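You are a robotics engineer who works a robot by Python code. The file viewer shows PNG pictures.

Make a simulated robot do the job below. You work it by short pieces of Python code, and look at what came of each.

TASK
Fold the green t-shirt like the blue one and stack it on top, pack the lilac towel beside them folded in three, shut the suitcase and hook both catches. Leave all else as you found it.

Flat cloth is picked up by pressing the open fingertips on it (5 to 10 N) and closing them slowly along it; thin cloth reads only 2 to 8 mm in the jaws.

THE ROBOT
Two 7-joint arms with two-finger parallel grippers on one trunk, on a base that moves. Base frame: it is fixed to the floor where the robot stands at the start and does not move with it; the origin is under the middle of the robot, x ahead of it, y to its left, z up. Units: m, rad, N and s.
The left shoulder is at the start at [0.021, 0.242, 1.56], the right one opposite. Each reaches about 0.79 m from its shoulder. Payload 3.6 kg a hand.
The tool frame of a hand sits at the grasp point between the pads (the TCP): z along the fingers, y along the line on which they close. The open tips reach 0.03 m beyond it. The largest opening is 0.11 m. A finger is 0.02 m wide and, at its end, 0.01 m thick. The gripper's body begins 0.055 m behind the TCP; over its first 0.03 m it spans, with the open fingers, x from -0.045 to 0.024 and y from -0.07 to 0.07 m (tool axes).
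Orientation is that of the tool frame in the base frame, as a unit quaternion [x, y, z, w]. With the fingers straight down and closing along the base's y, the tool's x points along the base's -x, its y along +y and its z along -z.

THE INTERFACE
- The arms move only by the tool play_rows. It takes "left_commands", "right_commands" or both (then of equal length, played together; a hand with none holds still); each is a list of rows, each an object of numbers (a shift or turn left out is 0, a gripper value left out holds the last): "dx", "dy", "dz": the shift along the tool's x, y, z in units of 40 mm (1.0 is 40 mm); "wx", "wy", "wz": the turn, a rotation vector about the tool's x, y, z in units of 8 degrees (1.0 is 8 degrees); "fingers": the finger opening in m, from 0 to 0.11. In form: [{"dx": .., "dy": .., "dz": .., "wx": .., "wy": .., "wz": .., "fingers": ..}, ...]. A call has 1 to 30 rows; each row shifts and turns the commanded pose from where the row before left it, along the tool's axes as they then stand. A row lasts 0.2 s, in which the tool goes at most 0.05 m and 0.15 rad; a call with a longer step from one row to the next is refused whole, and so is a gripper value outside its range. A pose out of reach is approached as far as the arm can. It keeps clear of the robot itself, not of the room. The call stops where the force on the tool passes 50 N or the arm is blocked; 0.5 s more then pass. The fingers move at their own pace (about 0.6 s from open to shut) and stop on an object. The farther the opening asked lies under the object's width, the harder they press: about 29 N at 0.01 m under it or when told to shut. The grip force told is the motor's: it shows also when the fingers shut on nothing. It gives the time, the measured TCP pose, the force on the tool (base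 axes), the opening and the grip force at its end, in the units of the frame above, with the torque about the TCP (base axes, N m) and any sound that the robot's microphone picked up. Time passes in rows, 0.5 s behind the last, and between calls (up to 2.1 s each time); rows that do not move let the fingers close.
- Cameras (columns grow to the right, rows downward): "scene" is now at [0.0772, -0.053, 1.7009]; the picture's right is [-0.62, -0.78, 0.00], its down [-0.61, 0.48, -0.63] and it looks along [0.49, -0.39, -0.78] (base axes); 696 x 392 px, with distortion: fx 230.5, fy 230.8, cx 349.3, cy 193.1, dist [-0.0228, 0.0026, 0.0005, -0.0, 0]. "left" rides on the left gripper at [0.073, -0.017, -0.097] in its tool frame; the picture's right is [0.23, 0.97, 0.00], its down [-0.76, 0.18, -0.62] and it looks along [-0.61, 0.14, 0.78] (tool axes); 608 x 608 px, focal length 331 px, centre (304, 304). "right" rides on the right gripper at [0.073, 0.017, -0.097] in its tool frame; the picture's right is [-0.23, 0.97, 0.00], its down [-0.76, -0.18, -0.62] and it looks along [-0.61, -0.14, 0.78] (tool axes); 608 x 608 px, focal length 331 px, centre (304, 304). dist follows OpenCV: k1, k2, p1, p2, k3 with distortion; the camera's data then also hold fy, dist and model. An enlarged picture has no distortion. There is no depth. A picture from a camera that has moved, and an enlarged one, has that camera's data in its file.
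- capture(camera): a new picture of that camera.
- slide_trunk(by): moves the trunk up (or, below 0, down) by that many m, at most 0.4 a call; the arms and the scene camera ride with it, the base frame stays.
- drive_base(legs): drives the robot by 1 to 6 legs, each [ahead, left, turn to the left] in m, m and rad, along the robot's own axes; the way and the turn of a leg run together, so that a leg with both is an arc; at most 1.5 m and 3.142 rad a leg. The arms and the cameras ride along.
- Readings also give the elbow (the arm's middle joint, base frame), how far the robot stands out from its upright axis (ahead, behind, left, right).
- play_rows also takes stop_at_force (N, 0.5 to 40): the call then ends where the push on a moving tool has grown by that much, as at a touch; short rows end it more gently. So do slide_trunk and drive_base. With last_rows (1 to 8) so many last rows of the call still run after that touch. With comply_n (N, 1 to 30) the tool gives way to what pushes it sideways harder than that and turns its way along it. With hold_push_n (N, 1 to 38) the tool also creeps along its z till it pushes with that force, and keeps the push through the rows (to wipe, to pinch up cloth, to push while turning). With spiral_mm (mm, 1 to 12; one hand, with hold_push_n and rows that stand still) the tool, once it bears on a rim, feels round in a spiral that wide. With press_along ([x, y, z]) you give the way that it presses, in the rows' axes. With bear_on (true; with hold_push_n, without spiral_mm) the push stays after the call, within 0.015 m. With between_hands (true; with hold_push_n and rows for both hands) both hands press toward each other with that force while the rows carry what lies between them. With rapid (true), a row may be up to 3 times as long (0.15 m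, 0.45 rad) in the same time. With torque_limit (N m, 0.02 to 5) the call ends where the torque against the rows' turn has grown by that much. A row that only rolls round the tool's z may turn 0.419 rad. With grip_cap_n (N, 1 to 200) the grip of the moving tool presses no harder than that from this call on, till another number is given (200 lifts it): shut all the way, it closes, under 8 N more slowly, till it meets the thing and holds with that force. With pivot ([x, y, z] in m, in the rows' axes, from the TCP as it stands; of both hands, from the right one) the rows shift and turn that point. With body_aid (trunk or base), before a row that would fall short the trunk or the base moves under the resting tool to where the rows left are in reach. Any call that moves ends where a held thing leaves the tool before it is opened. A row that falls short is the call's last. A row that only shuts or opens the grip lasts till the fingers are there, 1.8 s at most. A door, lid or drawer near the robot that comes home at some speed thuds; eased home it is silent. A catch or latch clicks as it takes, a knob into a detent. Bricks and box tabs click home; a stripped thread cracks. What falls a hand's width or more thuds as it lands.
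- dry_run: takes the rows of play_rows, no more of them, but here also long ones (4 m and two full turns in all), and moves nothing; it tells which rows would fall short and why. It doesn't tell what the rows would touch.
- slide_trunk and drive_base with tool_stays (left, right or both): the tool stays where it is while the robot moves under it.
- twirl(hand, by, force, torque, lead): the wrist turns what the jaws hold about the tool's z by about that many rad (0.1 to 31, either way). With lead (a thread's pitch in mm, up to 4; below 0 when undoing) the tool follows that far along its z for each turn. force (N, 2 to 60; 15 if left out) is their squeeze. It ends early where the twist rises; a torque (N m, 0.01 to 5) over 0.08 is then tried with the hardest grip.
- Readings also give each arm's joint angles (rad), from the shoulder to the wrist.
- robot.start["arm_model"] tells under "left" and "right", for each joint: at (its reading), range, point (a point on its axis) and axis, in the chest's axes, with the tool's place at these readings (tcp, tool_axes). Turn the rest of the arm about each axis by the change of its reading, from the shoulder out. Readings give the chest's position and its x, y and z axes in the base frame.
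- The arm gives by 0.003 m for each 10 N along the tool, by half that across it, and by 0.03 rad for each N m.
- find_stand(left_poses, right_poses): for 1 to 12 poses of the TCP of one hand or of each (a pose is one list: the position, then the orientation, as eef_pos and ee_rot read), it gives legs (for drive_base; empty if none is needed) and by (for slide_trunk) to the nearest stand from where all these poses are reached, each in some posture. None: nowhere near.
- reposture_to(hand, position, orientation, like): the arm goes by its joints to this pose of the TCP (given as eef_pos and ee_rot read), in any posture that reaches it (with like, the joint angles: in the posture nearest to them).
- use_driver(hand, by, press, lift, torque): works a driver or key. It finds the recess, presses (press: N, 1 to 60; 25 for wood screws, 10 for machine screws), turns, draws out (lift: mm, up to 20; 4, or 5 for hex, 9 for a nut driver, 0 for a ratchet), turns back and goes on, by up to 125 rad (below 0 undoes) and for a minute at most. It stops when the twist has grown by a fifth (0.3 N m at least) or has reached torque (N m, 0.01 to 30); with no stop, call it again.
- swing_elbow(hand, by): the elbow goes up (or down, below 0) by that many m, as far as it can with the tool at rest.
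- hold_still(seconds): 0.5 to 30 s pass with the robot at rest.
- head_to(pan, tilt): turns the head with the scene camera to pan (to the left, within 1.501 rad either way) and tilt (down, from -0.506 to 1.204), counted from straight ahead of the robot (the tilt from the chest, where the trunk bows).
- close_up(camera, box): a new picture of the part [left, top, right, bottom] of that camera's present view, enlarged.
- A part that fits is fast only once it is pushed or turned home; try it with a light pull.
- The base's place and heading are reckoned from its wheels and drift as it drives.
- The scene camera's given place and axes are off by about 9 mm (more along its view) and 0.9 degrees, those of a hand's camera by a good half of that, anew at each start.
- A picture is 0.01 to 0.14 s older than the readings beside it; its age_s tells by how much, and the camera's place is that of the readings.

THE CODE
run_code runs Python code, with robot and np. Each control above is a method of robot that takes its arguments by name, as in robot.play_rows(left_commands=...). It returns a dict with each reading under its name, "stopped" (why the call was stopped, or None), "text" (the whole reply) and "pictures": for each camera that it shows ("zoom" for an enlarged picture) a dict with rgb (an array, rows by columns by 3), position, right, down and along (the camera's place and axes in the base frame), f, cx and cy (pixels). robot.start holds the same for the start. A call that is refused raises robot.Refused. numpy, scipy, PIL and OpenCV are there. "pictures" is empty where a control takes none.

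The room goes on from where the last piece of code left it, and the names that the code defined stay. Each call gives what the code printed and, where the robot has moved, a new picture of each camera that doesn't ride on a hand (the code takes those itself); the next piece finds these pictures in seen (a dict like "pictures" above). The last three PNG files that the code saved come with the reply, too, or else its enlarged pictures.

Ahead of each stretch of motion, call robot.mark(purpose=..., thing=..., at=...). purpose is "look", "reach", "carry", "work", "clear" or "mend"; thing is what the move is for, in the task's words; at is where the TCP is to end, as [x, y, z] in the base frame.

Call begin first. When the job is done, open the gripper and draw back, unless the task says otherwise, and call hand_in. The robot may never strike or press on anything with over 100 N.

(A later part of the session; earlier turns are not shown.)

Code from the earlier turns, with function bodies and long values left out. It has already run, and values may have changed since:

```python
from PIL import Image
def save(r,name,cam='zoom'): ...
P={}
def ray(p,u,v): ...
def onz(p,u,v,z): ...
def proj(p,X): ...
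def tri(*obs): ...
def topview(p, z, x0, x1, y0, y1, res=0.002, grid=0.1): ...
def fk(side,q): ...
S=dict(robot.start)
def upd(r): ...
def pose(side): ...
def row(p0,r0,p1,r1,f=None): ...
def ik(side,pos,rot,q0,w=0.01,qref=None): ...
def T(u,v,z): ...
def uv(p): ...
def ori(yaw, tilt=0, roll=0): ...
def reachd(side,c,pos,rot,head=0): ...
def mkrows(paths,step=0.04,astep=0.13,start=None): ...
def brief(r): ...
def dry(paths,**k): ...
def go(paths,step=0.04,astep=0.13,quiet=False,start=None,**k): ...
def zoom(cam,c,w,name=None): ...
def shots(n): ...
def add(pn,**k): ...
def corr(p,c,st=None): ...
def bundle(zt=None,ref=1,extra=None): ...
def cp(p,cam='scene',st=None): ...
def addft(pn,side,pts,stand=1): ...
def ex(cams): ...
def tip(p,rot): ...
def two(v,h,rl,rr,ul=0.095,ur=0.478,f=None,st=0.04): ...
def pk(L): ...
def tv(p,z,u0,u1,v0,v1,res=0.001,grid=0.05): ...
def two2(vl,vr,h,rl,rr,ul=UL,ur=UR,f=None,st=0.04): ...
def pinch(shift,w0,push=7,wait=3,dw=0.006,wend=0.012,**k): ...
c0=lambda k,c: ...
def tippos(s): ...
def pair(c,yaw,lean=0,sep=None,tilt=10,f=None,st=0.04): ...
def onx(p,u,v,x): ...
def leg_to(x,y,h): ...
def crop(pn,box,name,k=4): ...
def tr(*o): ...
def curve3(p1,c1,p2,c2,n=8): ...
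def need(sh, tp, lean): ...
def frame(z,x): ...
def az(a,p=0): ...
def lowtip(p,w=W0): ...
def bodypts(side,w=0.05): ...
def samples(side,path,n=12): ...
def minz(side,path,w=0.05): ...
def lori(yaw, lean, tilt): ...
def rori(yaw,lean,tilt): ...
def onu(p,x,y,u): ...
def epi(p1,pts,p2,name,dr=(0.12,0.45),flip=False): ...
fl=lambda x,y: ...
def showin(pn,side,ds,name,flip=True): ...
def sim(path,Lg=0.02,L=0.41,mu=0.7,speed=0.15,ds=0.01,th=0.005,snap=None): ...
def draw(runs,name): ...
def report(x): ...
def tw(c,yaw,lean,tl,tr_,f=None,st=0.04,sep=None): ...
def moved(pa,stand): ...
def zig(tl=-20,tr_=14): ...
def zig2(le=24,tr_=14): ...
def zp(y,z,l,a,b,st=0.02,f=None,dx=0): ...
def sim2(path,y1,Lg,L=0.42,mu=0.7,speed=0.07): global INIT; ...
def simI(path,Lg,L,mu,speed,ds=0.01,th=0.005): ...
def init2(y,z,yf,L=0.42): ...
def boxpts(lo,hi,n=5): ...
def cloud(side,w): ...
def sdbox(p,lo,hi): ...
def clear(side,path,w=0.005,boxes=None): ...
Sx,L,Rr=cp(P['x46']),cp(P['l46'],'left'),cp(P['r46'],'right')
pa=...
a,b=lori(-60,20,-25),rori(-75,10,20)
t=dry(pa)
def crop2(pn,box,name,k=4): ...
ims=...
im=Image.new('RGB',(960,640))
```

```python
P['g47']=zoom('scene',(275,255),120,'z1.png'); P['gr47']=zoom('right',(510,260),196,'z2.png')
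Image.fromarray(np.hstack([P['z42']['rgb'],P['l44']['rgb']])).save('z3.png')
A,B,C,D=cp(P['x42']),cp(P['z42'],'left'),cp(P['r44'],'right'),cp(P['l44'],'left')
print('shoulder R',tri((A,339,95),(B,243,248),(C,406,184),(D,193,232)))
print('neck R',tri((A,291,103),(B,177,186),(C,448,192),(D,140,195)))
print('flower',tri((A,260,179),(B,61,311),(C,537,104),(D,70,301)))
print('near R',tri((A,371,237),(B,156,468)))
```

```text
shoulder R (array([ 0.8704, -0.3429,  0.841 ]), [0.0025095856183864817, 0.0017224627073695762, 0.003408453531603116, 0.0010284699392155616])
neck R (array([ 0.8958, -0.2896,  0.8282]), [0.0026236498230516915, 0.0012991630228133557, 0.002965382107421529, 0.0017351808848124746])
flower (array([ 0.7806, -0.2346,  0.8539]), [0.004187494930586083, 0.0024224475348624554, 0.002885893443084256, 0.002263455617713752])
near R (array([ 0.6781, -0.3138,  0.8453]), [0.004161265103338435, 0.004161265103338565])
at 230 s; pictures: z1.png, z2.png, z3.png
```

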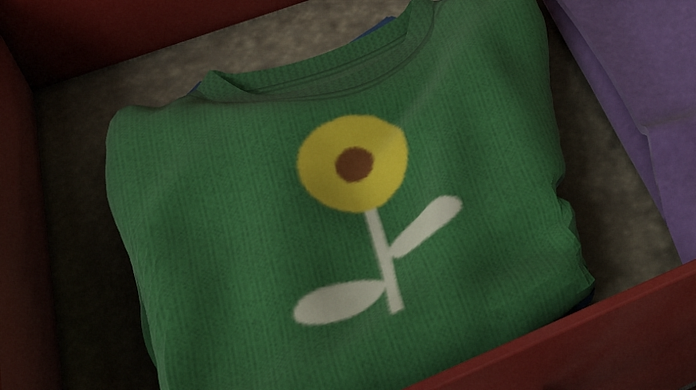

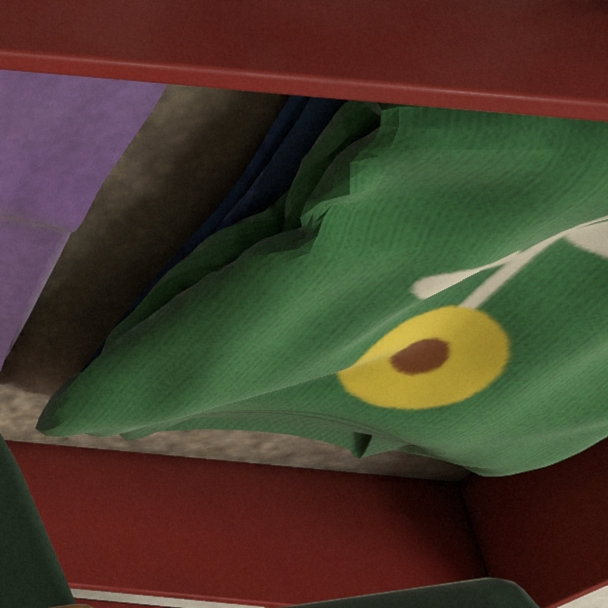

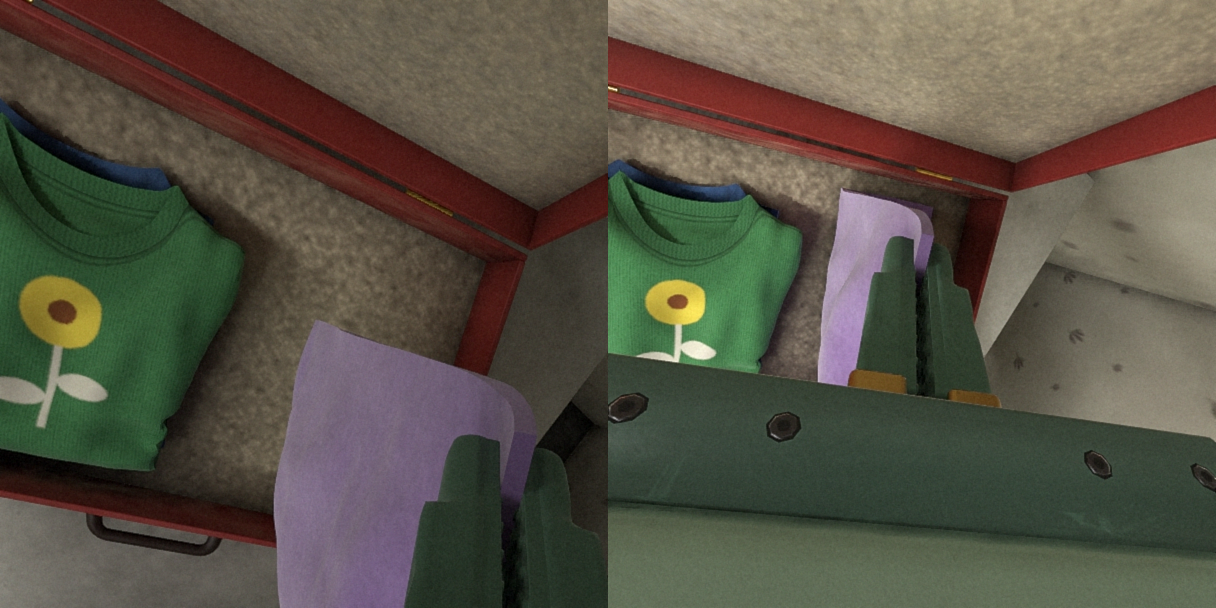

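```python
s42,r42,r43,l43,l42,s46=cp(P['s42']),cp(P['r42'],'right'),cp(P['r43'],'right'),cp(P['l43'],'left'),cp(P['l42'],'left'),cp(P['s46'])
ims=[Image.fromarray(P[pn]['rgb']).crop(b).resize((480,320),Image.LANCZOS) for pn,b in(('s46',(235,65,295,105)),('s46',(305,62,365,102)),('l43',(290,40,425,130)),('l42',(450,0,540,60)))]
im=Image.new('RGB',(960,640)); [im.paste(x,(480*(i%2),320*(i//2))) for i,x in enumerate(ims)]; im.save('z3.png')
k=90/480
tR=tri((r43,420+100*k,280+198*k),(r42,355+(610-480)*k,315+172*k),(s46,269,78))
tL=tri((r43,420+303*k,280+221*k),(r42,355+(768-480)*k,315+206*k),(s46,250,79.5))
print('tab tip R',tR,'L',tL)
print('rim corner R',tri((l43,400,135),(l42,516,48),(s46,346,76)),'outer corner R',tri((l43,402,94),(l42,531,3)))
print('pin R',tri((l43,315,66),(s46,316,74.5)))
print('hinge',tri((cp(P['l46'],'left'),541,123),(cp(P['l45'],'left'),177,104),(cp(P['l44'],'left'),308,171)))
print('rim corner L',tri((s46,153,101),(r42,559,363)))
```

```text
tab tip R (array([ 1.0271, -0.3426,  1.2076]), [0.0005195190186942464, 0.0015410326607088445, 0.0020063563567636424]) L (array([ 1.022 , -0.296 ,  1.2095]), [0.0010695652226397367, 0.001988808914730713, 0.0029542252594968324])
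rim corner R (array([ 1.0123, -0.556 ,  1.1966]), [0.0013722133046623496, 0.001963138953599637, 0.0026528087085980617]) outer corner R (array([ 1.0347, -0.544 ,  1.2058]), [0.0002019804952745533, 0.00020198049527460482])
pin R (array([ 1.0249, -0.4692,  1.2053]), [0.0010589534052953837, 0.0010589534052953776])
hinge (array([ 0.9568, -0.4405,  0.8891]), [0.0026312303855315832, 0.001795045673733954, 0.002169304136057793])
rim corner L (array([ 0.9838, -0.0942,  1.1942]), [0.009084615468959546, 0.009084615468959705])
at 230 s; pictures: z3.png
```

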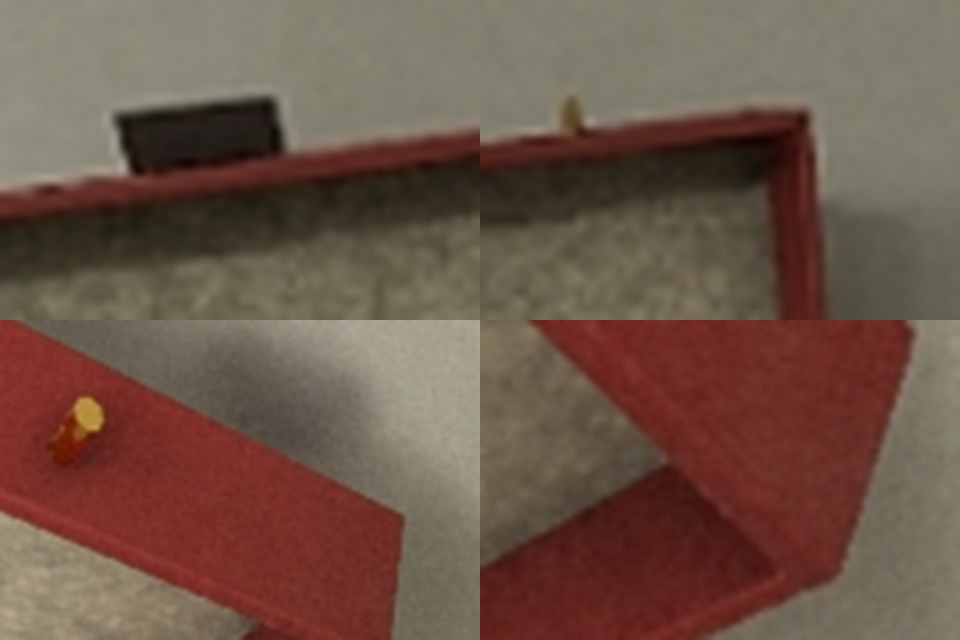

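```python
RT=lori(-180,-8,-3)
tuck={'left':[(tip([0.852,-0.352,0.90],RT),RT,0.025),(tip([0.852,-0.358,0.835],RT),RT,0.025,0.02),(tip([0.852,-0.345,0.828],RT),RT,0.025,0.006),(tip([0.852,-0.324,0.827],RT),RT,0.025,0.006)]}
dry(tuck); print(clear('left',tuck['left'],0.025))
HG=np.array([0.957,-0.319,0.888])
def lidf(a):
    a=np.radians(a); return np.array([-np.cos(a),0,np.sin(a)]),np.array([np.sin(a),0,np.cos(a)])   # radial, outer normal
def lidpose(a,rad,nrm,off,roll,f=None,st=0.03,y=0):
    """fingertip centre at radius rad, nrm over the rim plane; off>0: hand leans to the inner side; roll>0: wrist to the left"""
    er,en=lidf(a); er2,en2=lidf(a-off); ro=np.radians(roll); Y=np.array([0,1.,0])
    z=-(np.cos(ro)*er2+np.sin(ro)*Y); x=np.sin(ro)*er2-np.cos(ro)*Y; Rr=frame(z,x)
    return (tip(HG+rad*er+nrm*en+y*Y,Rr),Rr,f,st)
for off,roll in((20,45),(25,50),(25,40),(30,45),(15,55)):
    path=[lidpose(100,0.36,0.015,off,roll),lidpose(100,0.325,0.015,off,roll),lidpose(85,0.325,0.015,off*0.4,roll),lidpose(60,0.325,0.015,0,roll),lidpose(30,0.325,0.015,-10,roll),lidpose(0,0.325,0.015,-20,roll)]
    print(off,roll); dry({'left':[w[:2] for w in path]})
```

```text
rows 28 | every row is in reach
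{'front': 0.123, 'back': 0.049, 'right': 0.111, 'left': 0.181, 'shirt': -0.022}
20 45
rows 35 | left hand would fall short: row 5, 6, 7, 8, 11, 12, 13 (row 5: joint 7 at its end (1 is at the shoulder); short by 0.006 m and 0.052 rad; another posture of the arm reaches the last pose; with body_aid the robot looks for a place from which the rows are in reach)
25 50
rows 35 | left hand would fall short: row 5, 6, 7, 8, 9, 11, 12, 13 (row 5: joint 7 at its end (1 is at the shoulder); short by 0.01 m and 0.087 rad; another posture of the arm reaches the last pose; with body_aid the robot looks for a place from which the rows are in reach)
25 40
rows 35 | left hand would fall short: row 5, 6, 7, 8, 11, 12, 13 (row 5: joint 7 at its end (1 is at the shoulder); short by 0.005 m and 0.052 rad; another posture of the arm reaches the last pose; with body_aid the robot looks for a place from which the rows are in reach)
30 45
rows 35 | left hand would fall short: row 5, 6, 7, 8, 9, 11, 12, 13 (row 5: joint 7 at its end (1 is at the shoulder); short by 0.008 m and 0.07 rad; another posture of the arm reaches the last pose; with body_aid the robot looks for a place from which the rows are in reach)
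15 55
rows 35 | left hand would fall short: row 5, 6, 7, 8, 9, 10, 11, 12, 13 (row 5: joint 7 at its end (1 is at the shoulder); short by 0.009 m and 0.087 rad; another posture of the arm reaches the last pose; with body_aid the robot looks for a place from which the rows are in reach)
at 230 s; pictures: scene
```

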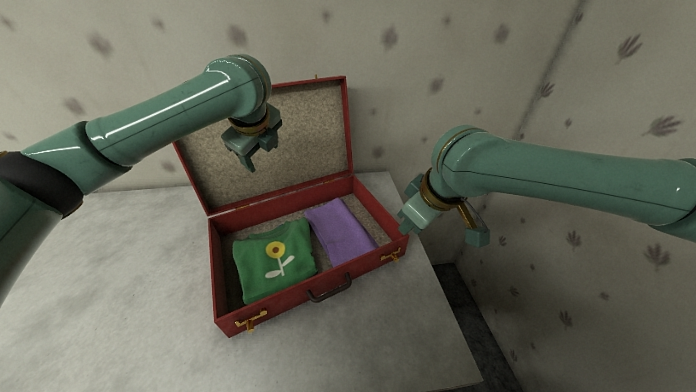

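```python
RT=lori(0,8,3)
tuck={'left':[(tip([0.852,-0.352,0.90],RT),RT,0.025),(tip([0.852,-0.358,0.835],RT),RT,0.025,0.02),(tip([0.852,-0.345,0.828],RT),RT,0.025,0.006),(tip([0.852,-0.324,0.827],RT),RT,0.025,0.006)]}
dry(tuck); print(clear('left',tuck['left'],0.025))
def lidpose(a,rad,nrm,off,roll,f=None,st=0.03,y=0):
    er,en=lidf(a); er2,en2=lidf(a-off); ro=np.radians(roll); Y=np.array([0,1.,0])
    z=-(np.cos(ro)*er2+np.sin(ro)*Y); x=-(np.sin(ro)*er2-np.cos(ro)*Y); Rr=frame(z,x)
    return (tip(HG+rad*er+nrm*en+y*Y,Rr),Rr,f,st)
for off,roll,r2,o2 in((25,35,35,-20),(30,35,35,-30),(34,30,30,-40),(28,35,25,-30)):
    path=[lidpose(97,0.35,0.0,off,roll),lidpose(100,0.322,0.005,off,roll),lidpose(87,0.322,0.015,10,roll),lidpose(60,0.322,0.015,0,roll),lidpose(30,0.322,0.015,o2/2,r2),lidpose(0,0.322,0.015,o2,r2)]
    print(off,roll,r2,o2); print(robot.dry_run(**mkrows({'left':[w[:2] for w in path]},0.05,0.2))['text'])
```

```text
rows 20 | every row is in reach
{'front': 0.123, 'back': 0.05, 'right': 0.152, 'left': 0.123, 'shirt': -0.022}
25 35 35 -20
left hand would fall short: row 17, 18, 19, 20, 21 (row 17: joint 4 at its end (1 is at the shoulder); short by 0.036 m and 0.07 rad; another posture of the arm reaches the last pose; with body_aid the robot looks for a place from which the rows are in reach)
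30 35 35 -30
left hand would fall short: row 17, 18, 19, 20, 21 (row 17: joint 4 at its end (1 is at the shoulder); short by 0.025 m and 0.035 rad; another posture of the arm reaches the last pose; with body_aid the robot looks for a place from which the rows are in reach)
34 30 30 -40
left hand would fall short: row 18, 19 (row 18: joint 4 at its end (1 is at the shoulder); short by 0.031 m and 0.035 rad; another posture of the arm reaches the last pose; with body_aid the robot looks for a place from which the rows are in reach)
28 35 25 -30
every row is in reach
at 230 s; pictures: scene
```

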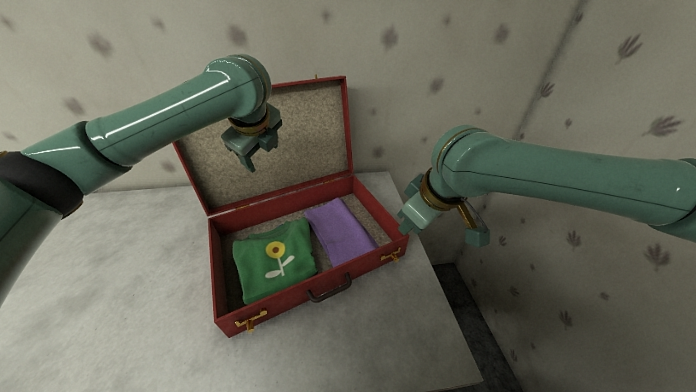

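```python
robot.mark(purpose='work',thing='green t-shirt',at=tuck['left'][-1][0].tolist())
r=go({'left':tuck['left'][:2]},quiet=True)
P['l48']=robot.capture(camera='left')['pictures']['left']; P['x48']=zoom('scene',(300,235),120,'z1.png')
Image.fromarray(np.hstack([P['l48']['rgb'],zoom('right',(470,270),200)['rgb']])).save('z2.png')
print(S['left_ft_force'],tippos('left'))
```

```text
[-0.3, 0.0, 0.0] [ 0.8515 -0.3587  0.8353]
at 233 s; pictures: scene, z1.png, z2.png
```

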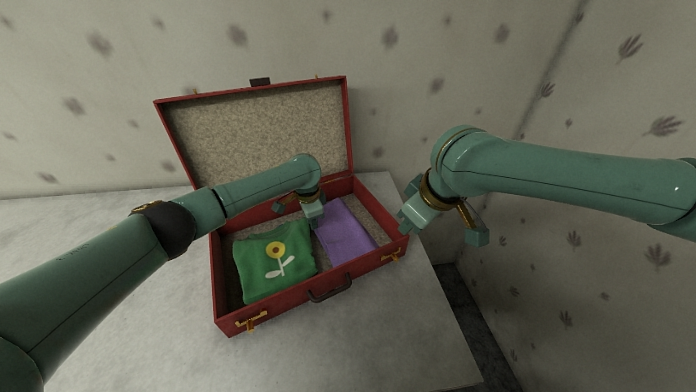

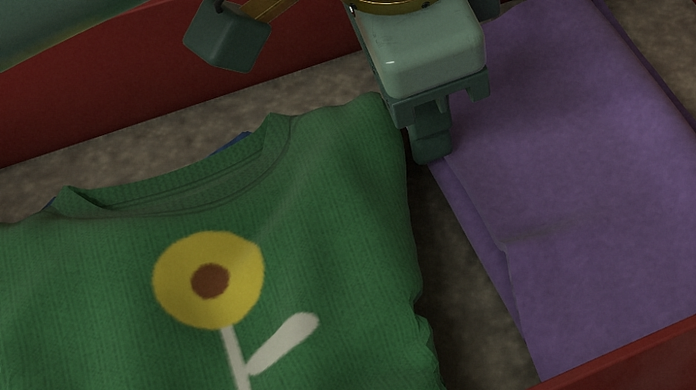

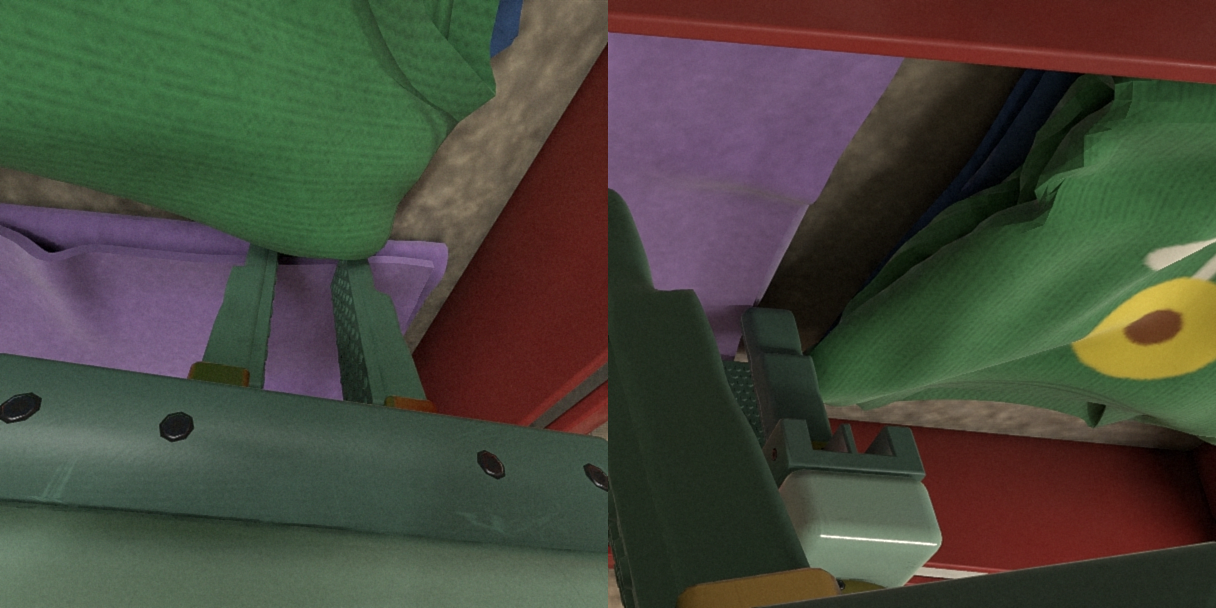

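```python
pa={'left':[(tip([0.852,-0.342,0.834],RT),RT,0.025,0.006),(tip([0.852,-0.322,0.830],RT),RT,0.025,0.006)]}
r=go(pa,quiet=True); print(S['left_ft_force'],tippos('left'))
P['l49']=robot.capture(camera='left')['pictures']['left']; P['x49']=zoom('scene',(285,245),130,'z1.png')
Image.fromarray(np.hstack([P['l49']['rgb'],zoom('right',(470,270),200)['rgb']])).save('z2.png')
```

```text
[-0.4, -1.7, 0.9] [ 0.8522 -0.3229  0.8299]
at 236 s; pictures: scene, z1.png, z2.png
```

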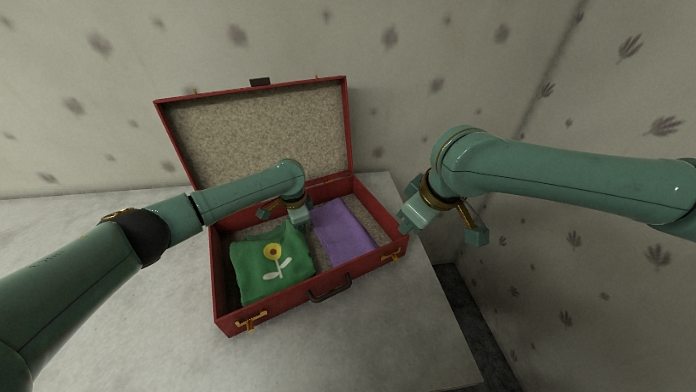

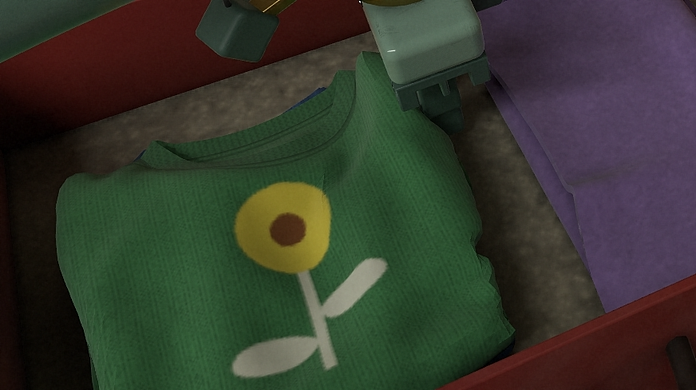

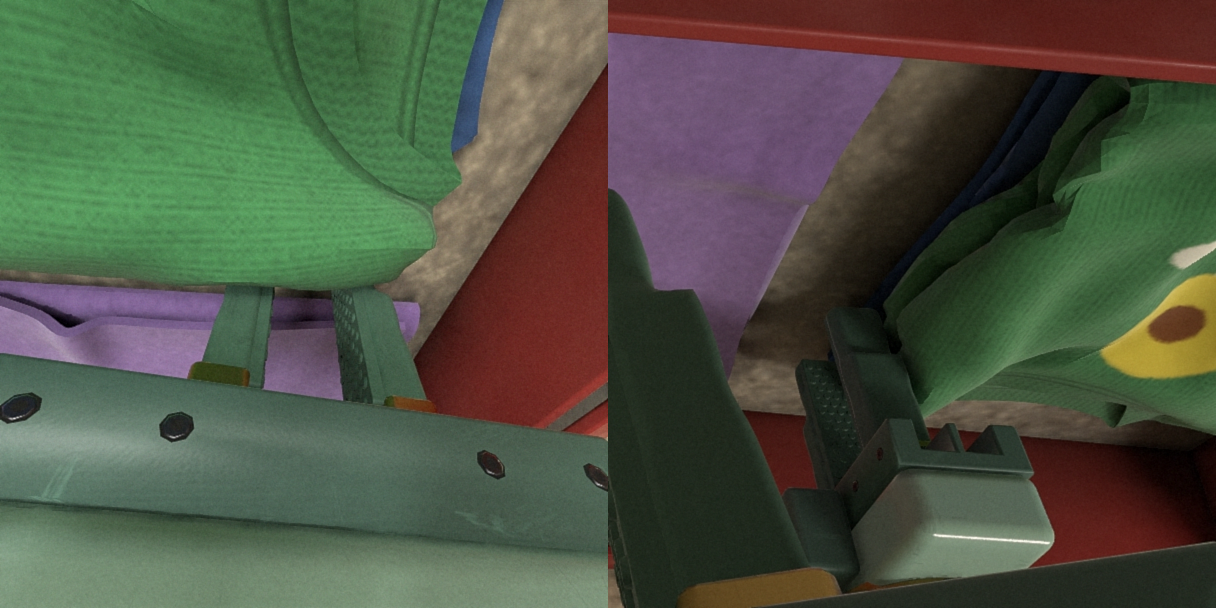

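```python
robot.mark(purpose='clear',thing='green t-shirt',at=tip([0.85,-0.335,0.92],RT).tolist())
pre=lidpose(92,0.375,0.0,20,35,0.05,0.04)
Rm=lori(0,15,20)
pa={'left':[(tip([0.852,-0.334,0.838],RT),RT,0.025,0.008),(tip([0.85,-0.336,0.90],RT),RT,0.025,0.03)]}
pb={'left':[(tip([0.88,-0.325,1.15],Rm),Rm,0.05),pre]}
t=dry({'left':pa['left']+pb['left']})
def lidclear(side,path,a,w=0.05):
    er,en=lidf(a); C=cloud(side,w); m=9
    for p,r in samples(side,path,8):
        q=p+r.apply(C)-HG; q=np.stack([q@er,q[:,1],q@en],1); m=min(m,sdbox(q,(0,-0.236,0),(0.335,0.236,0.04)).min())
    return m
print(lidclear('left',pa['left']+pb['left'],100))
if 'every row' in t:
    r=go(pa,quiet=True)
    robot.mark(purpose='reach',thing='suitcase lid',at=pre[0].tolist())
    r=go(pb); shots(50)
    P['x50']=zoom('scene',(300,245),170,'z1.png'); P['y50']=zoom('scene',(262,75),110,'z2.png'); P['z50']=zoom('left',(304,250),260,'z3.png')
```

```text
rows 16 | every row is in reach
0.04001686202183093
t: 239.9
left_eef_pos: [0.9632, -0.3037, 1.2852]
left_ee_rot: [0.7, 0.634, -0.101, 0.313]
left_ft_force: [0.1, -0.2, 0.2]
left_width: 0.0504
left_grip_force: 0.1
left_joint angles: [1.843, 0.599, -0.836, 0.866, 1.922, -1.965, -0.147]
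left_elbow: [0.734, -0.046, 1.265]
right_eef_pos: [0.5887, -0.497, 1.0283]
right_ee_rot: [-0.141, 0.971, -0.064, 0.185]
right_ft_force: [0.1, 0.8, 0.1]
right_width: 0.0399
right_grip_force: 0.0
right_joint angles: [1.717, 0.469, -1.6, 1.883, 1.719, -1.569, 0.965]
right_elbow: [0.2848, -0.6558, 1.2111]
left joints allow a turn about the tool's z of: [2.793, -3.316]
robot x, y, heading: [0.226, -0.1537, -0.672]
stands out: [0.72, 0.32, 0.48, 0.42]
chest position: [0.2635, -0.1835, 1.2087]
at 240 s; pictures: scene, z1.png, z2.png, z3.png
```

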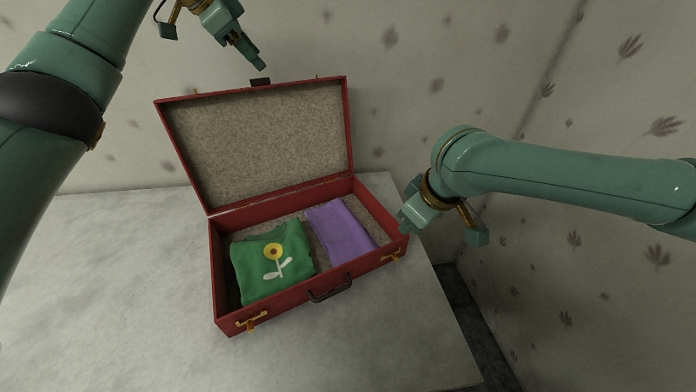

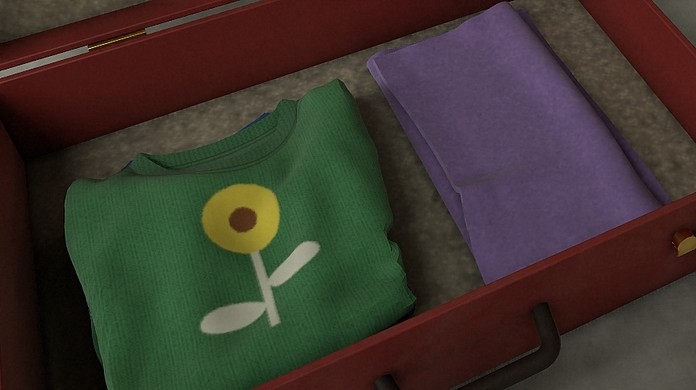

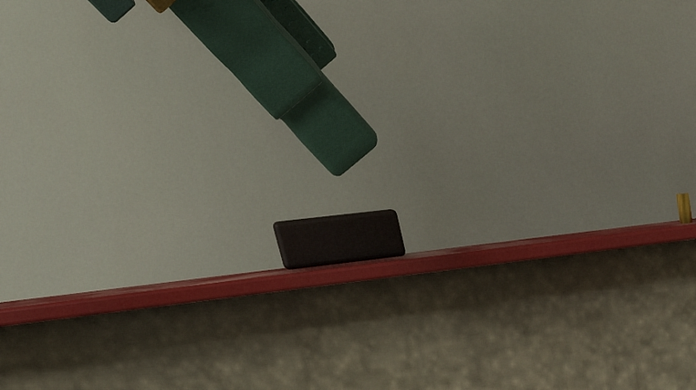

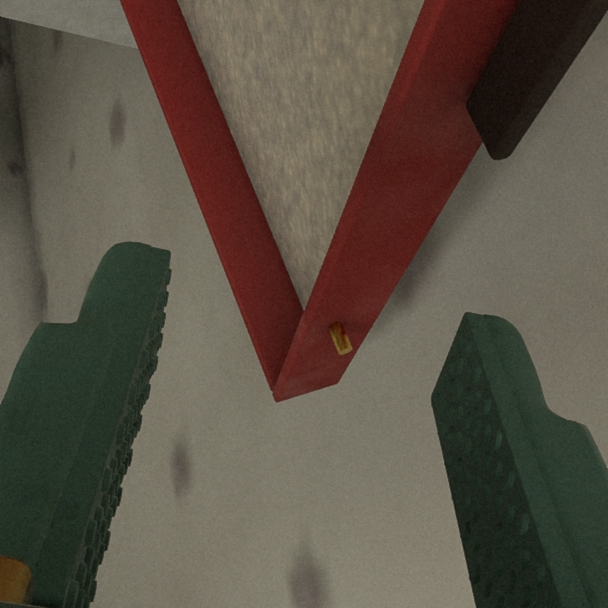

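```python
Image.fromarray(topview(cp(P['x50']),0.842,0.64,0.98,-0.58,-0.08,res=0.0006,grid=0.05)).save('top.png')
P['w50']=zoom('left',(400,130),260,'z3.png')
Y,Zl=cp(P['y50']),cp(P['z50'],'left')
def lidc(x,a=100):
    er,en=lidf(a); q=x-HG; return np.array([q@er,x[1],q@en])
for k,o in dict(tabRtop=((Y,397,211),(Zl,493,157)),tabRbase=((Y,405,255),(Zl,467,103)),pintop=((Y,683,194),(Zl,346,351)),pinbase=((Y,686,222),(Zl,335,327))).items():
    x,e=tri(*o); print(k,x,lidc(x),np.round(e,4))
x,e=tri((Zl,276,400),(cp(P['s50']),346,76),(cp(P['l43'],'left'),400,135)); print('rim corner',x,lidc(x),e)
x,e=tri((Zl,339,383),(cp(P['l43'],'left'),402,94)); print('outer corner',x,lidc(x),e)
```

```text
tabRtop [ 1.0303 -0.3442  1.2113] [ 0.3311 -0.3442  0.016 ] [0.0008 0.0008]
tabRbase [ 1.0274 -0.3437  1.1953] [ 0.3148 -0.3437  0.016 ] [0.0013 0.0013]
pintop [ 1.0239 -0.469   1.2079] [ 0.3266 -0.469   0.0103] [0.0017 0.0017]
pinbase [ 1.0214 -0.4687  1.1972] [ 0.3156 -0.4687  0.0098] [0.002 0.002]
rim corner [ 1.0109 -0.5547  1.1974] [ 0.314  -0.5547 -0.0007] [0.0010813183708390378, 0.002383445822437334, 0.0014624250513789636]
outer corner [ 1.0431 -0.5521  1.1941] [ 0.3164 -0.5521  0.0316] [0.0006818284578653729, 0.0006818284578654443]
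at 240 s; pictures: top.png, z3.png
```

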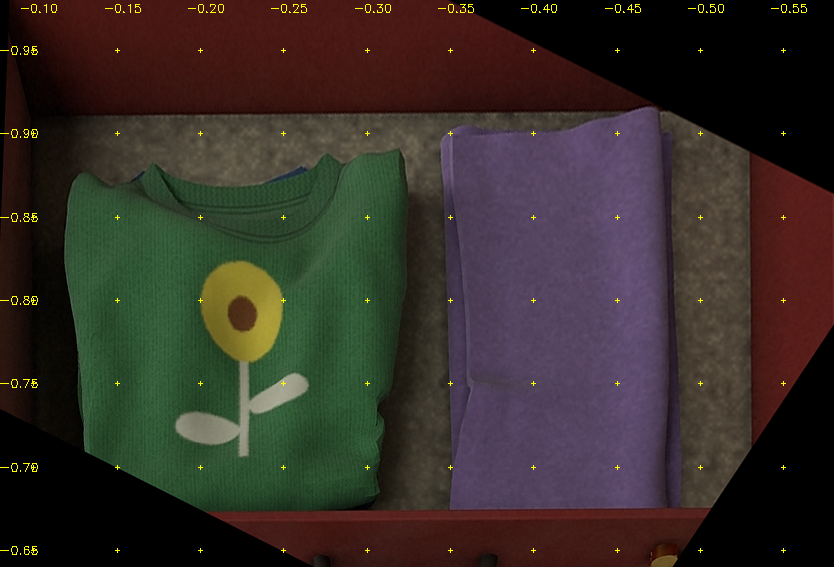

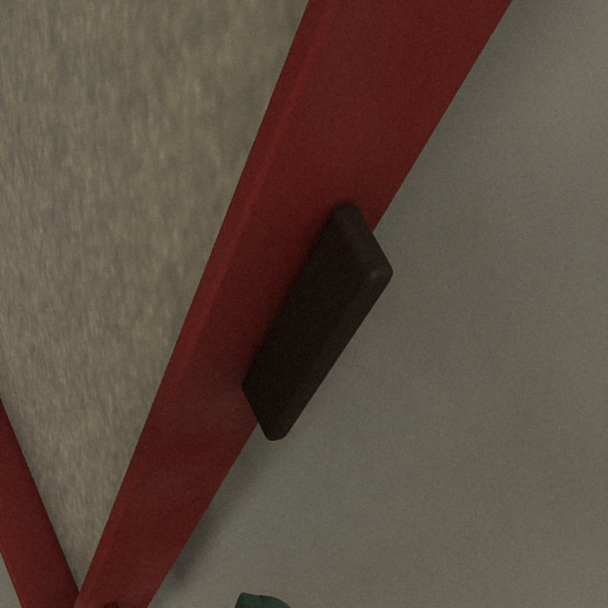

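```python
def cage(a,rad,nrm,off,roll,w,ref,st=0.02):
    """ref=+1: (rad,nrm) is the inner tip of the outer finger, -1: of the inner finger"""
    er,en=lidf(a); er2,en2=lidf(a-off); p,Rr,_,_=lidpose(a,rad,nrm,off,roll)
    return (p-ref*en2*w/2,Rr,w,st)
def fing(w): 
    return np.vstack([boxpts((-0.0085,s*w/2,-0.0),(0.0085,s*(w/2+0.009),0.029),9) for s in(-1,1)])
def chk(wp,a):
    er,en=lidf(a); p,r,w,_=wp; out=[]
    for C in(fing(w),cloud('left',w)[:762]):
        q=p+r.apply(C)-HG; q=np.stack([q@er,q[:,1],q@en],1)
        out+=[sdbox(q,(0,-0.236,0),(0.315,0.236,0.032)).min(),sdbox(q,(0.315,-0.025,0.016),(0.332,0.025,0.022)).min()]
    return np.round(out,4)
def plan(r2,o2,rm=15):
    L=[(100,0.35,0.031,22,35,0.045,1),(100,0.323,0.029,22,35,0.045,1),(94,0.323,0.0225,14,35,0.045,1),(88,0.324,0.0225,3,33,0.045,1),(86,0.324,0.024,0,32,0.016,1)]
    for a in np.arange(80,-1,-8):
        t=(80-a)/80; off=o2*t**1.5; L.append((a,0.322+0.004*t,0.0145-0.003*t,off,float(np.interp(a,[0,30,55,80],[r2,rm,rm+3,30])),0.016+0.004*t,-1))
    return L
for r2,o2,rm in((20,-20,15),(15,-20,10),(25,-25,15),(10,-15,5),(25,-15,15)):
    L=plan(r2,o2,rm); path=[cage(*l) for l in L]
    print(r2,o2,rm,robot.dry_run(**mkrows({'left':[w[:2] for w in path]},0.06,0.25))['text'][:230])
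L=plan(20,-20,15)
for l in L: print(np.round(l,3),chk(cage(*l),l[0]))
```

```text
20 -20 15 left hand would fall short: row 2, 16, 17 (row 2: the arm is stretched; short by 0.022 m and 0.035 rad; another posture of the arm reaches the last pose; with body_aid the robot looks for a place from which the rows are in reach)
15 -20 10 left hand would fall short: row 2, 3 (row 2: the arm is stretched; short by 0.022 m and 0.035 rad; another posture of the arm reaches the last pose; with body_aid the robot looks for a place from which the rows are in reach)
25 -25 15 left hand would fall short: row 2, 16, 17 (row 2: the arm is stretched; short by 0.022 m and 0.035 rad; another posture of the arm reaches the last pose; with body_aid the robot looks for a place from which the rows are in reach)
10 -15 5 left hand would fall short: row 2, 3 (row 2: the arm is stretched; short by 0.022 m and 0.035 rad; another posture of the arm reaches the last pose; with body_aid the robot looks for a place from which the rows are in reach)
25 -15 15 left hand would fall short: row 2, 16, 17 (row 2: the arm is stretched; short by 0.022 m and 0.035 rad; another posture of the arm reaches the last pose; with body_aid the robot looks for a place from which the rows are in reach)
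[100.      0.35    0.031  22.     35.      0.045   1.   ] [0.0171 0.0177 0.0531 0.0802]
[100.      0.323   0.029  22.     35.      0.045   1.   ] [0.0042 0.0031 0.0289 0.06  ]
[94.     0.323  0.022 14.    35.     0.045  1.   ] [ 0.0041 -0.0014  0.0347  0.0628]
[88.     0.324  0.022  3.    33.     0.045  1.   ] [0.0052 0.0001 0.0455 0.0648]
[86.     0.324  0.024  0.    32.     0.016  1.   ] [0.0053 0.002  0.0493 0.0652]
[80.     0.322  0.014 -0.    30.     0.016 -1.   ] [0.0036 0.0015 0.0526 0.064 ]
[72.     0.322  0.014 -0.632 26.16   0.016 -1.   ] [0.0044 0.0017 0.0629 0.0656]
[64.     0.323  0.014 -1.789 22.32   0.017 -1.   ] [0.0049 0.0018 0.0728 0.0672]
[56.     0.323  0.014 -3.286 18.48   0.017 -1.   ] [0.0054 0.0019 0.0801 0.0688]
[48.     0.324  0.013 -5.06  17.16   0.018 -1.   ] [0.0054 0.002  0.0811 0.0695]
[40.     0.324  0.013 -7.071 16.2    0.018 -1.   ] [0.0052 0.002  0.0815 0.07  ]
[32.     0.324  0.013 -9.295 15.24   0.018 -1.   ] [0.0049 0.002  0.0819 0.0703]
[ 24.      0.325   0.012 -11.713  16.      0.019  -1.   ] [0.0042 0.0021 0.0807 0.07  ]
[ 16.      0.325   0.012 -14.311  17.333   0.019  -1.   ] [0.0034 0.0021 0.079  0.0695]
[  8.      0.326   0.012 -17.076  18.667   0.02   -1.   ] [0.0025 0.0021 0.0771 0.0689]
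[  0.      0.326   0.012 -20.     20.      0.02   -1.   ] [0.0014 0.0022 0.0751 0.0683]
at 240 s; pictures: scene
```

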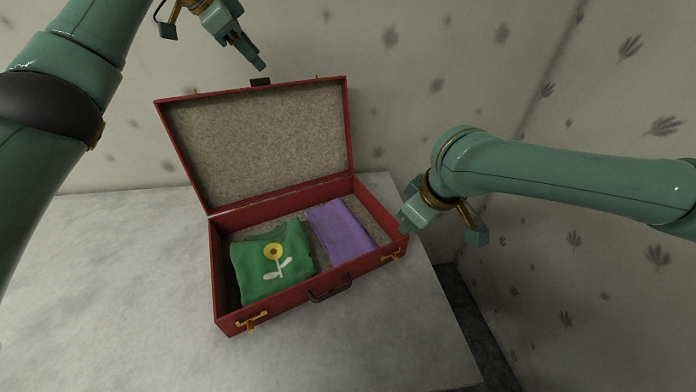

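```python
HG=np.array([0.957,-0.319,0.888])
def cage(a,rad,nrm,off,roll,w,ref,st=0.02,y=0.006):
    er,en=lidf(a); er2,en2=lidf(a-off); p,Rr,_,_=lidpose(a,rad,nrm,off,roll,y=y)
    return (p-ref*en2*w/2,Rr,w,st)
L0=[(100,0.345,0.027,36,37,0.05,1),(100,0.323,0.029,33,37,0.05,1)]
L1=[(94,0.323,0.0235,20,35,0.048,1),(88,0.324,0.0228,3,33,0.045,1),(86,0.324,0.024,0,32,0.016,1)]
L2=plan(10,-15,5)[5:]
for l in L0+L1+L2[-3:]: print(np.round(l,3),chk(cage(*l),l[0]))
t=robot.dry_run(**mkrows({'left':[cage(*l)[:2] for l in L0+L1+L2]},0.06,0.25))['text']; print(t)
if 'every row' in t:
    pa={'left':[cage(*L0[0],st=0.03),cage(*L0[1],st=0.01)]}
    robot.mark(purpose='reach',thing='suitcase lid',at=pa['left'][-1][0].tolist())
    r=go(pa); P['y51']=zoom('scene',(262,75),110,'z2.png'); P['z51']=zoom('left',(330,260),260,'z3.png')
```

```text
[100.      0.345   0.027  36.     37.      0.05    1.   ] [0.0109 0.0121 0.0357 0.0769]
[100.      0.323   0.029  33.     37.      0.05    1.   ] [0.0044 0.001  0.0185 0.0626]
[94.     0.323  0.024 20.    35.     0.048  1.   ] [ 0.0042 -0.0012  0.0319  0.066 ]
[88.     0.324  0.023  3.    33.     0.045  1.   ] [0.0052 0.0004 0.0455 0.068 ]
[86.     0.324  0.024  0.    32.     0.016  1.   ] [0.0053 0.002  0.0493 0.0683]
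[ 16.      0.325   0.012 -10.733   7.333   0.019  -1.   ] [0.0062 0.0026 0.0876 0.0747]
[  8.      0.326   0.012 -12.807   8.667   0.02   -1.   ] [0.0056 0.0027 0.0863 0.0743]
[  0.      0.326   0.012 -15.     10.      0.02   -1.   ] [0.0048 0.0028 0.0849 0.0739]
every row is in reach
t: 241.3
left_eef_pos: [1.0096, -0.2953, 1.2136]
left_ee_rot: [0.7, 0.614, -0.086, 0.354]
left_ft_force: [0.4, -0.5, 0.3]
left_width: 0.0504
left_grip_force: 0.2
left_joint angles: [1.665, 0.651, -0.773, 0.873, 1.758, -1.693, -0.424]
left_elbow: [0.7409, -0.032, 1.2179]
right_eef_pos: [0.589, -0.497, 1.0283]
right_ee_rot: [-0.14, 0.971, -0.064, 0.185]
right_ft_force: [0.1, 0.5, 0.3]
right_width: 0.0399
right_grip_force: 0.1
right_joint angles: [1.717, 0.471, -1.6, 1.883, 1.719, -1.569, 0.965]
right_elbow: [0.2848, -0.6558, 1.2111]
left joints allow a turn about the tool's z of: [2.443, -3.491]
robot x, y, heading: [0.226, -0.1538, -0.672]
stands out: [0.75, 0.32, 0.5, 0.42]
chest position: [0.2636, -0.1835, 1.2087]
at 241 s; pictures: scene, z2.png, z3.png
```

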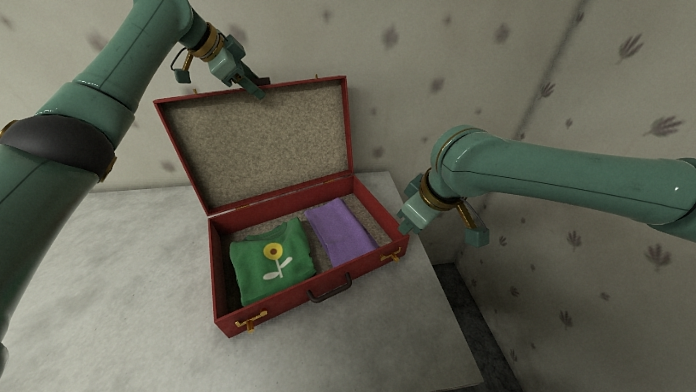

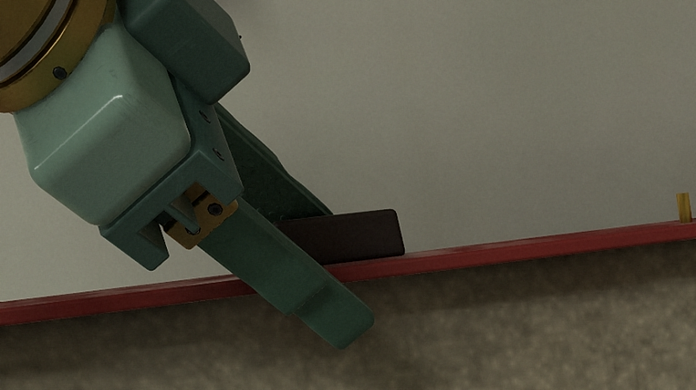

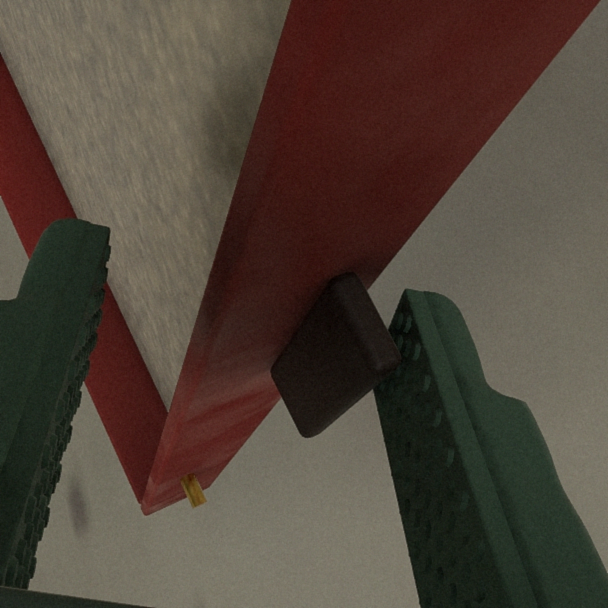

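```python
pa={'left':[cage(*l,st=0.008) for l in L1[:2]]}
robot.mark(purpose='work',thing='suitcase lid',at=cage(*L2[-1])[0].tolist())
r=go(pa,astep=0.08); P['y52']=zoom('scene',(262,75),110,'z2.png'); P['z52']=zoom('left',(330,260),260,'z3.png')
```

```text
t: 243.6
left_eef_pos: [0.9434, -0.2961, 1.236]
left_ee_rot: [0.687, 0.666, -0.173, 0.231]
left_ft_force: [0.4, -0.2, 0.2]
left_width: 0.0447
left_grip_force: 0.3
left_joint angles: [1.761, 0.639, -0.841, 0.894, 2.124, -2.082, 0.017]
left_elbow: [0.738, -0.0373, 1.2418]
right_eef_pos: [0.5889, -0.497, 1.0283]
right_ee_rot: [-0.14, 0.971, -0.064, 0.185]
right_ft_force: [0.0, 0.9, 0.5]
right_width: 0.0399
right_grip_force: 0.0
right_joint angles: [1.717, 0.471, -1.6, 1.883, 1.719, -1.569, 0.965]
right_elbow: [0.2848, -0.6558, 1.2111]
left joints allow a turn about the tool's z of: [3.142, -3.142]
robot x, y, heading: [0.226, -0.1538, -0.672]
stands out: [0.69, 0.32, 0.49, 0.42]
chest position: [0.2635, -0.1835, 1.2087]
at 244 s; pictures: scene, z2.png, z3.png
```

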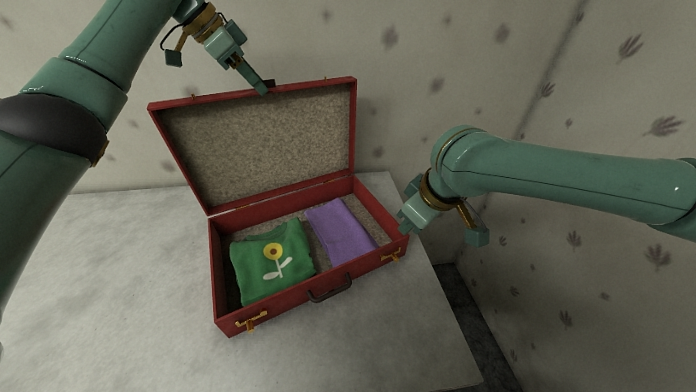

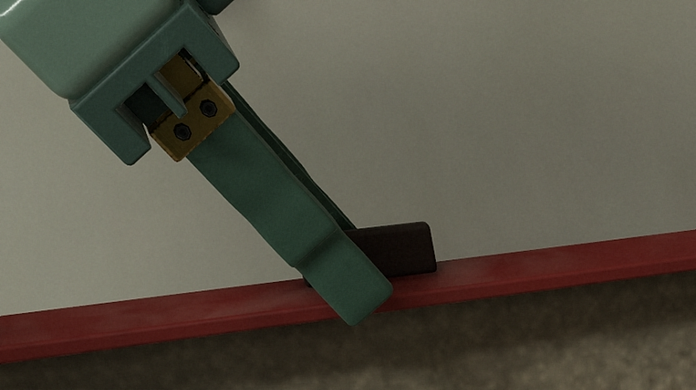

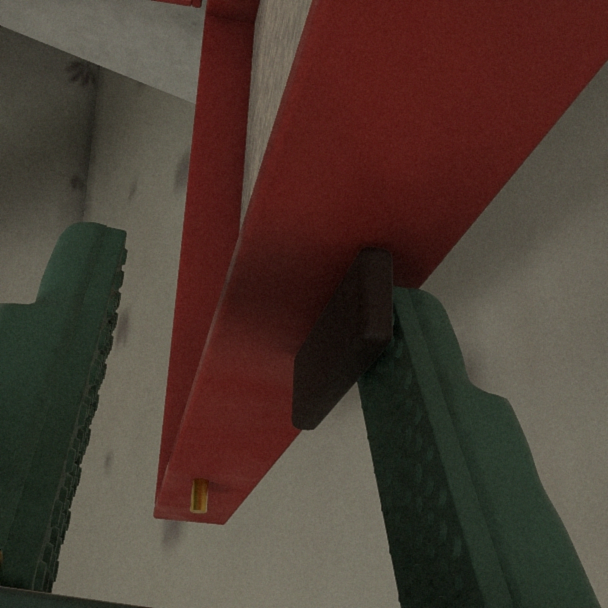

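```python
def dr(l,d): l=list(l); l[1]+=d; return l
pa={'left':[cage(*L1[2],st=0.006)]+[cage(*dr(l,-0.0015),st=0.018) for l in L2[:5]]}
r=go(pa,astep=0.1); P['z53']=zoom('left',(330,260),260,'z3.png'); print(L2[4])
```

```text
t: 247.1
left_eef_pos: [0.739, -0.3092, 1.1648]
left_ee_rot: [0.681, 0.653, 0.189, 0.27]
left_ft_force: [-1.1, -0.6, -0.3]
left_width: 0.0189
left_grip_force: 1.0
left_joint angles: [1.937, 0.693, -1.477, 2.068, 2.068, -2.365, 1.203]
left_elbow: [0.7349, -0.023, 1.2701]
right_eef_pos: [0.5886, -0.497, 1.0285]
right_ee_rot: [-0.141, 0.971, -0.064, 0.185]
right_ft_force: [0.1, 0.6, 0.1]
right_width: 0.0399
right_grip_force: 0.1
right_joint angles: [1.717, 0.469, -1.6, 1.883, 1.719, -1.569, 0.965]
right_elbow: [0.2848, -0.6558, 1.2111]
left joints allow a turn about the tool's z of: [4.363, -1.92]
robot x, y, heading: [0.226, -0.1538, -0.672]
stands out: [0.54, 0.32, 0.48, 0.42]
chest position: [0.2632, -0.1835, 1.2087]
(np.int64(48), np.float64(0.3236), np.float64(0.013300000000000001), np.float64(-3.794733192202056), 7.16, np.float64(0.0176), -1)
at 247 s; pictures: scene, z3.png
```

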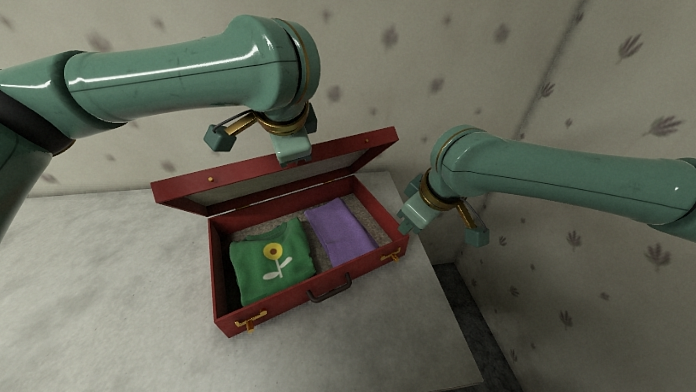

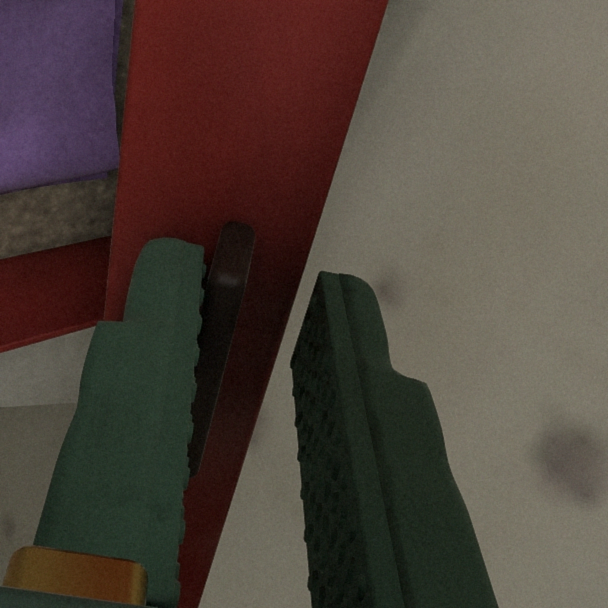

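```python
Zl=cp(P['z53'],'left')
def ony(p,u,v,y):
    o,d=ray(p,u,v); return o+d*(y-o[1])/d[1]
for nm,xy in(('base',(237,222)),('top',(228,281))):
    x=ony(Zl,*xy,-0.294); print(nm,x,lidc(x,48),np.linalg.norm((x-HG)[[0,2]]))
pl,rl_=pose('left'); print('finger',[lidc(pl+rl_.apply([x,-0.0095,0.03]),48) for x in(-0.009,0.009)])
```

```text
base [ 0.7486 -0.294   1.1413] [ 0.3277 -0.294   0.0146] 0.3280540967157037
top [ 0.738  -0.294   1.1535] [ 0.3439 -0.294   0.0149] 0.34419853023957014
finger [array([ 0.3236, -0.3218,  0.0117]), array([ 0.3214, -0.3039,  0.0116])]
at 247 s; pictures: none, as the robot has not moved
```

```python
last=list(L2[-1]); last[2]-=0.002
pa={'left':[cage(*dr(l,-0.001),st=0.018) for l in L2[5:-1]]+[cage(*dr(last,-0.001),st=0.006)]}
r=go(pa,astep=0.1); shots(54); P['z54']=zoom('left',(300,260),300,'z3.png')
```

```text
t: 252.5
left_eef_pos: [0.6068, -0.3078, 0.915]
left_ee_rot: [0.596, 0.52, 0.38, 0.479]
left_ft_force: [-1.4, 0.1, 1.7]
left_width: 0.0189
left_grip_force: 0.6
left_joint angles: [1.733, -0.265, -2.562, 2.046, 2.056, -2.714, 2.717]
left_elbow: [0.6011, -0.2669, 1.1931]
right_eef_pos: [0.5885, -0.497, 1.0285]
right_ee_rot: [-0.141, 0.971, -0.064, 0.185]
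right_ft_force: [0.0, 1.1, 0.2]
right_width: 0.0399
right_grip_force: 0.0
right_joint angles: [1.716, 0.469, -1.6, 1.883, 1.716, -1.567, 0.963]
right_elbow: [0.285, -0.6558, 1.212]
left joints allow a turn about the tool's z of: [5.76, -0.175]
robot x, y, heading: [0.226, -0.1538, -0.672]
stands out: [0.54, 0.32, 0.31, 0.42]
chest position: [0.2628, -0.1832, 1.2098]
heard: thud
at 253 s; pictures: scene, l.png, r.png, z3.png
```

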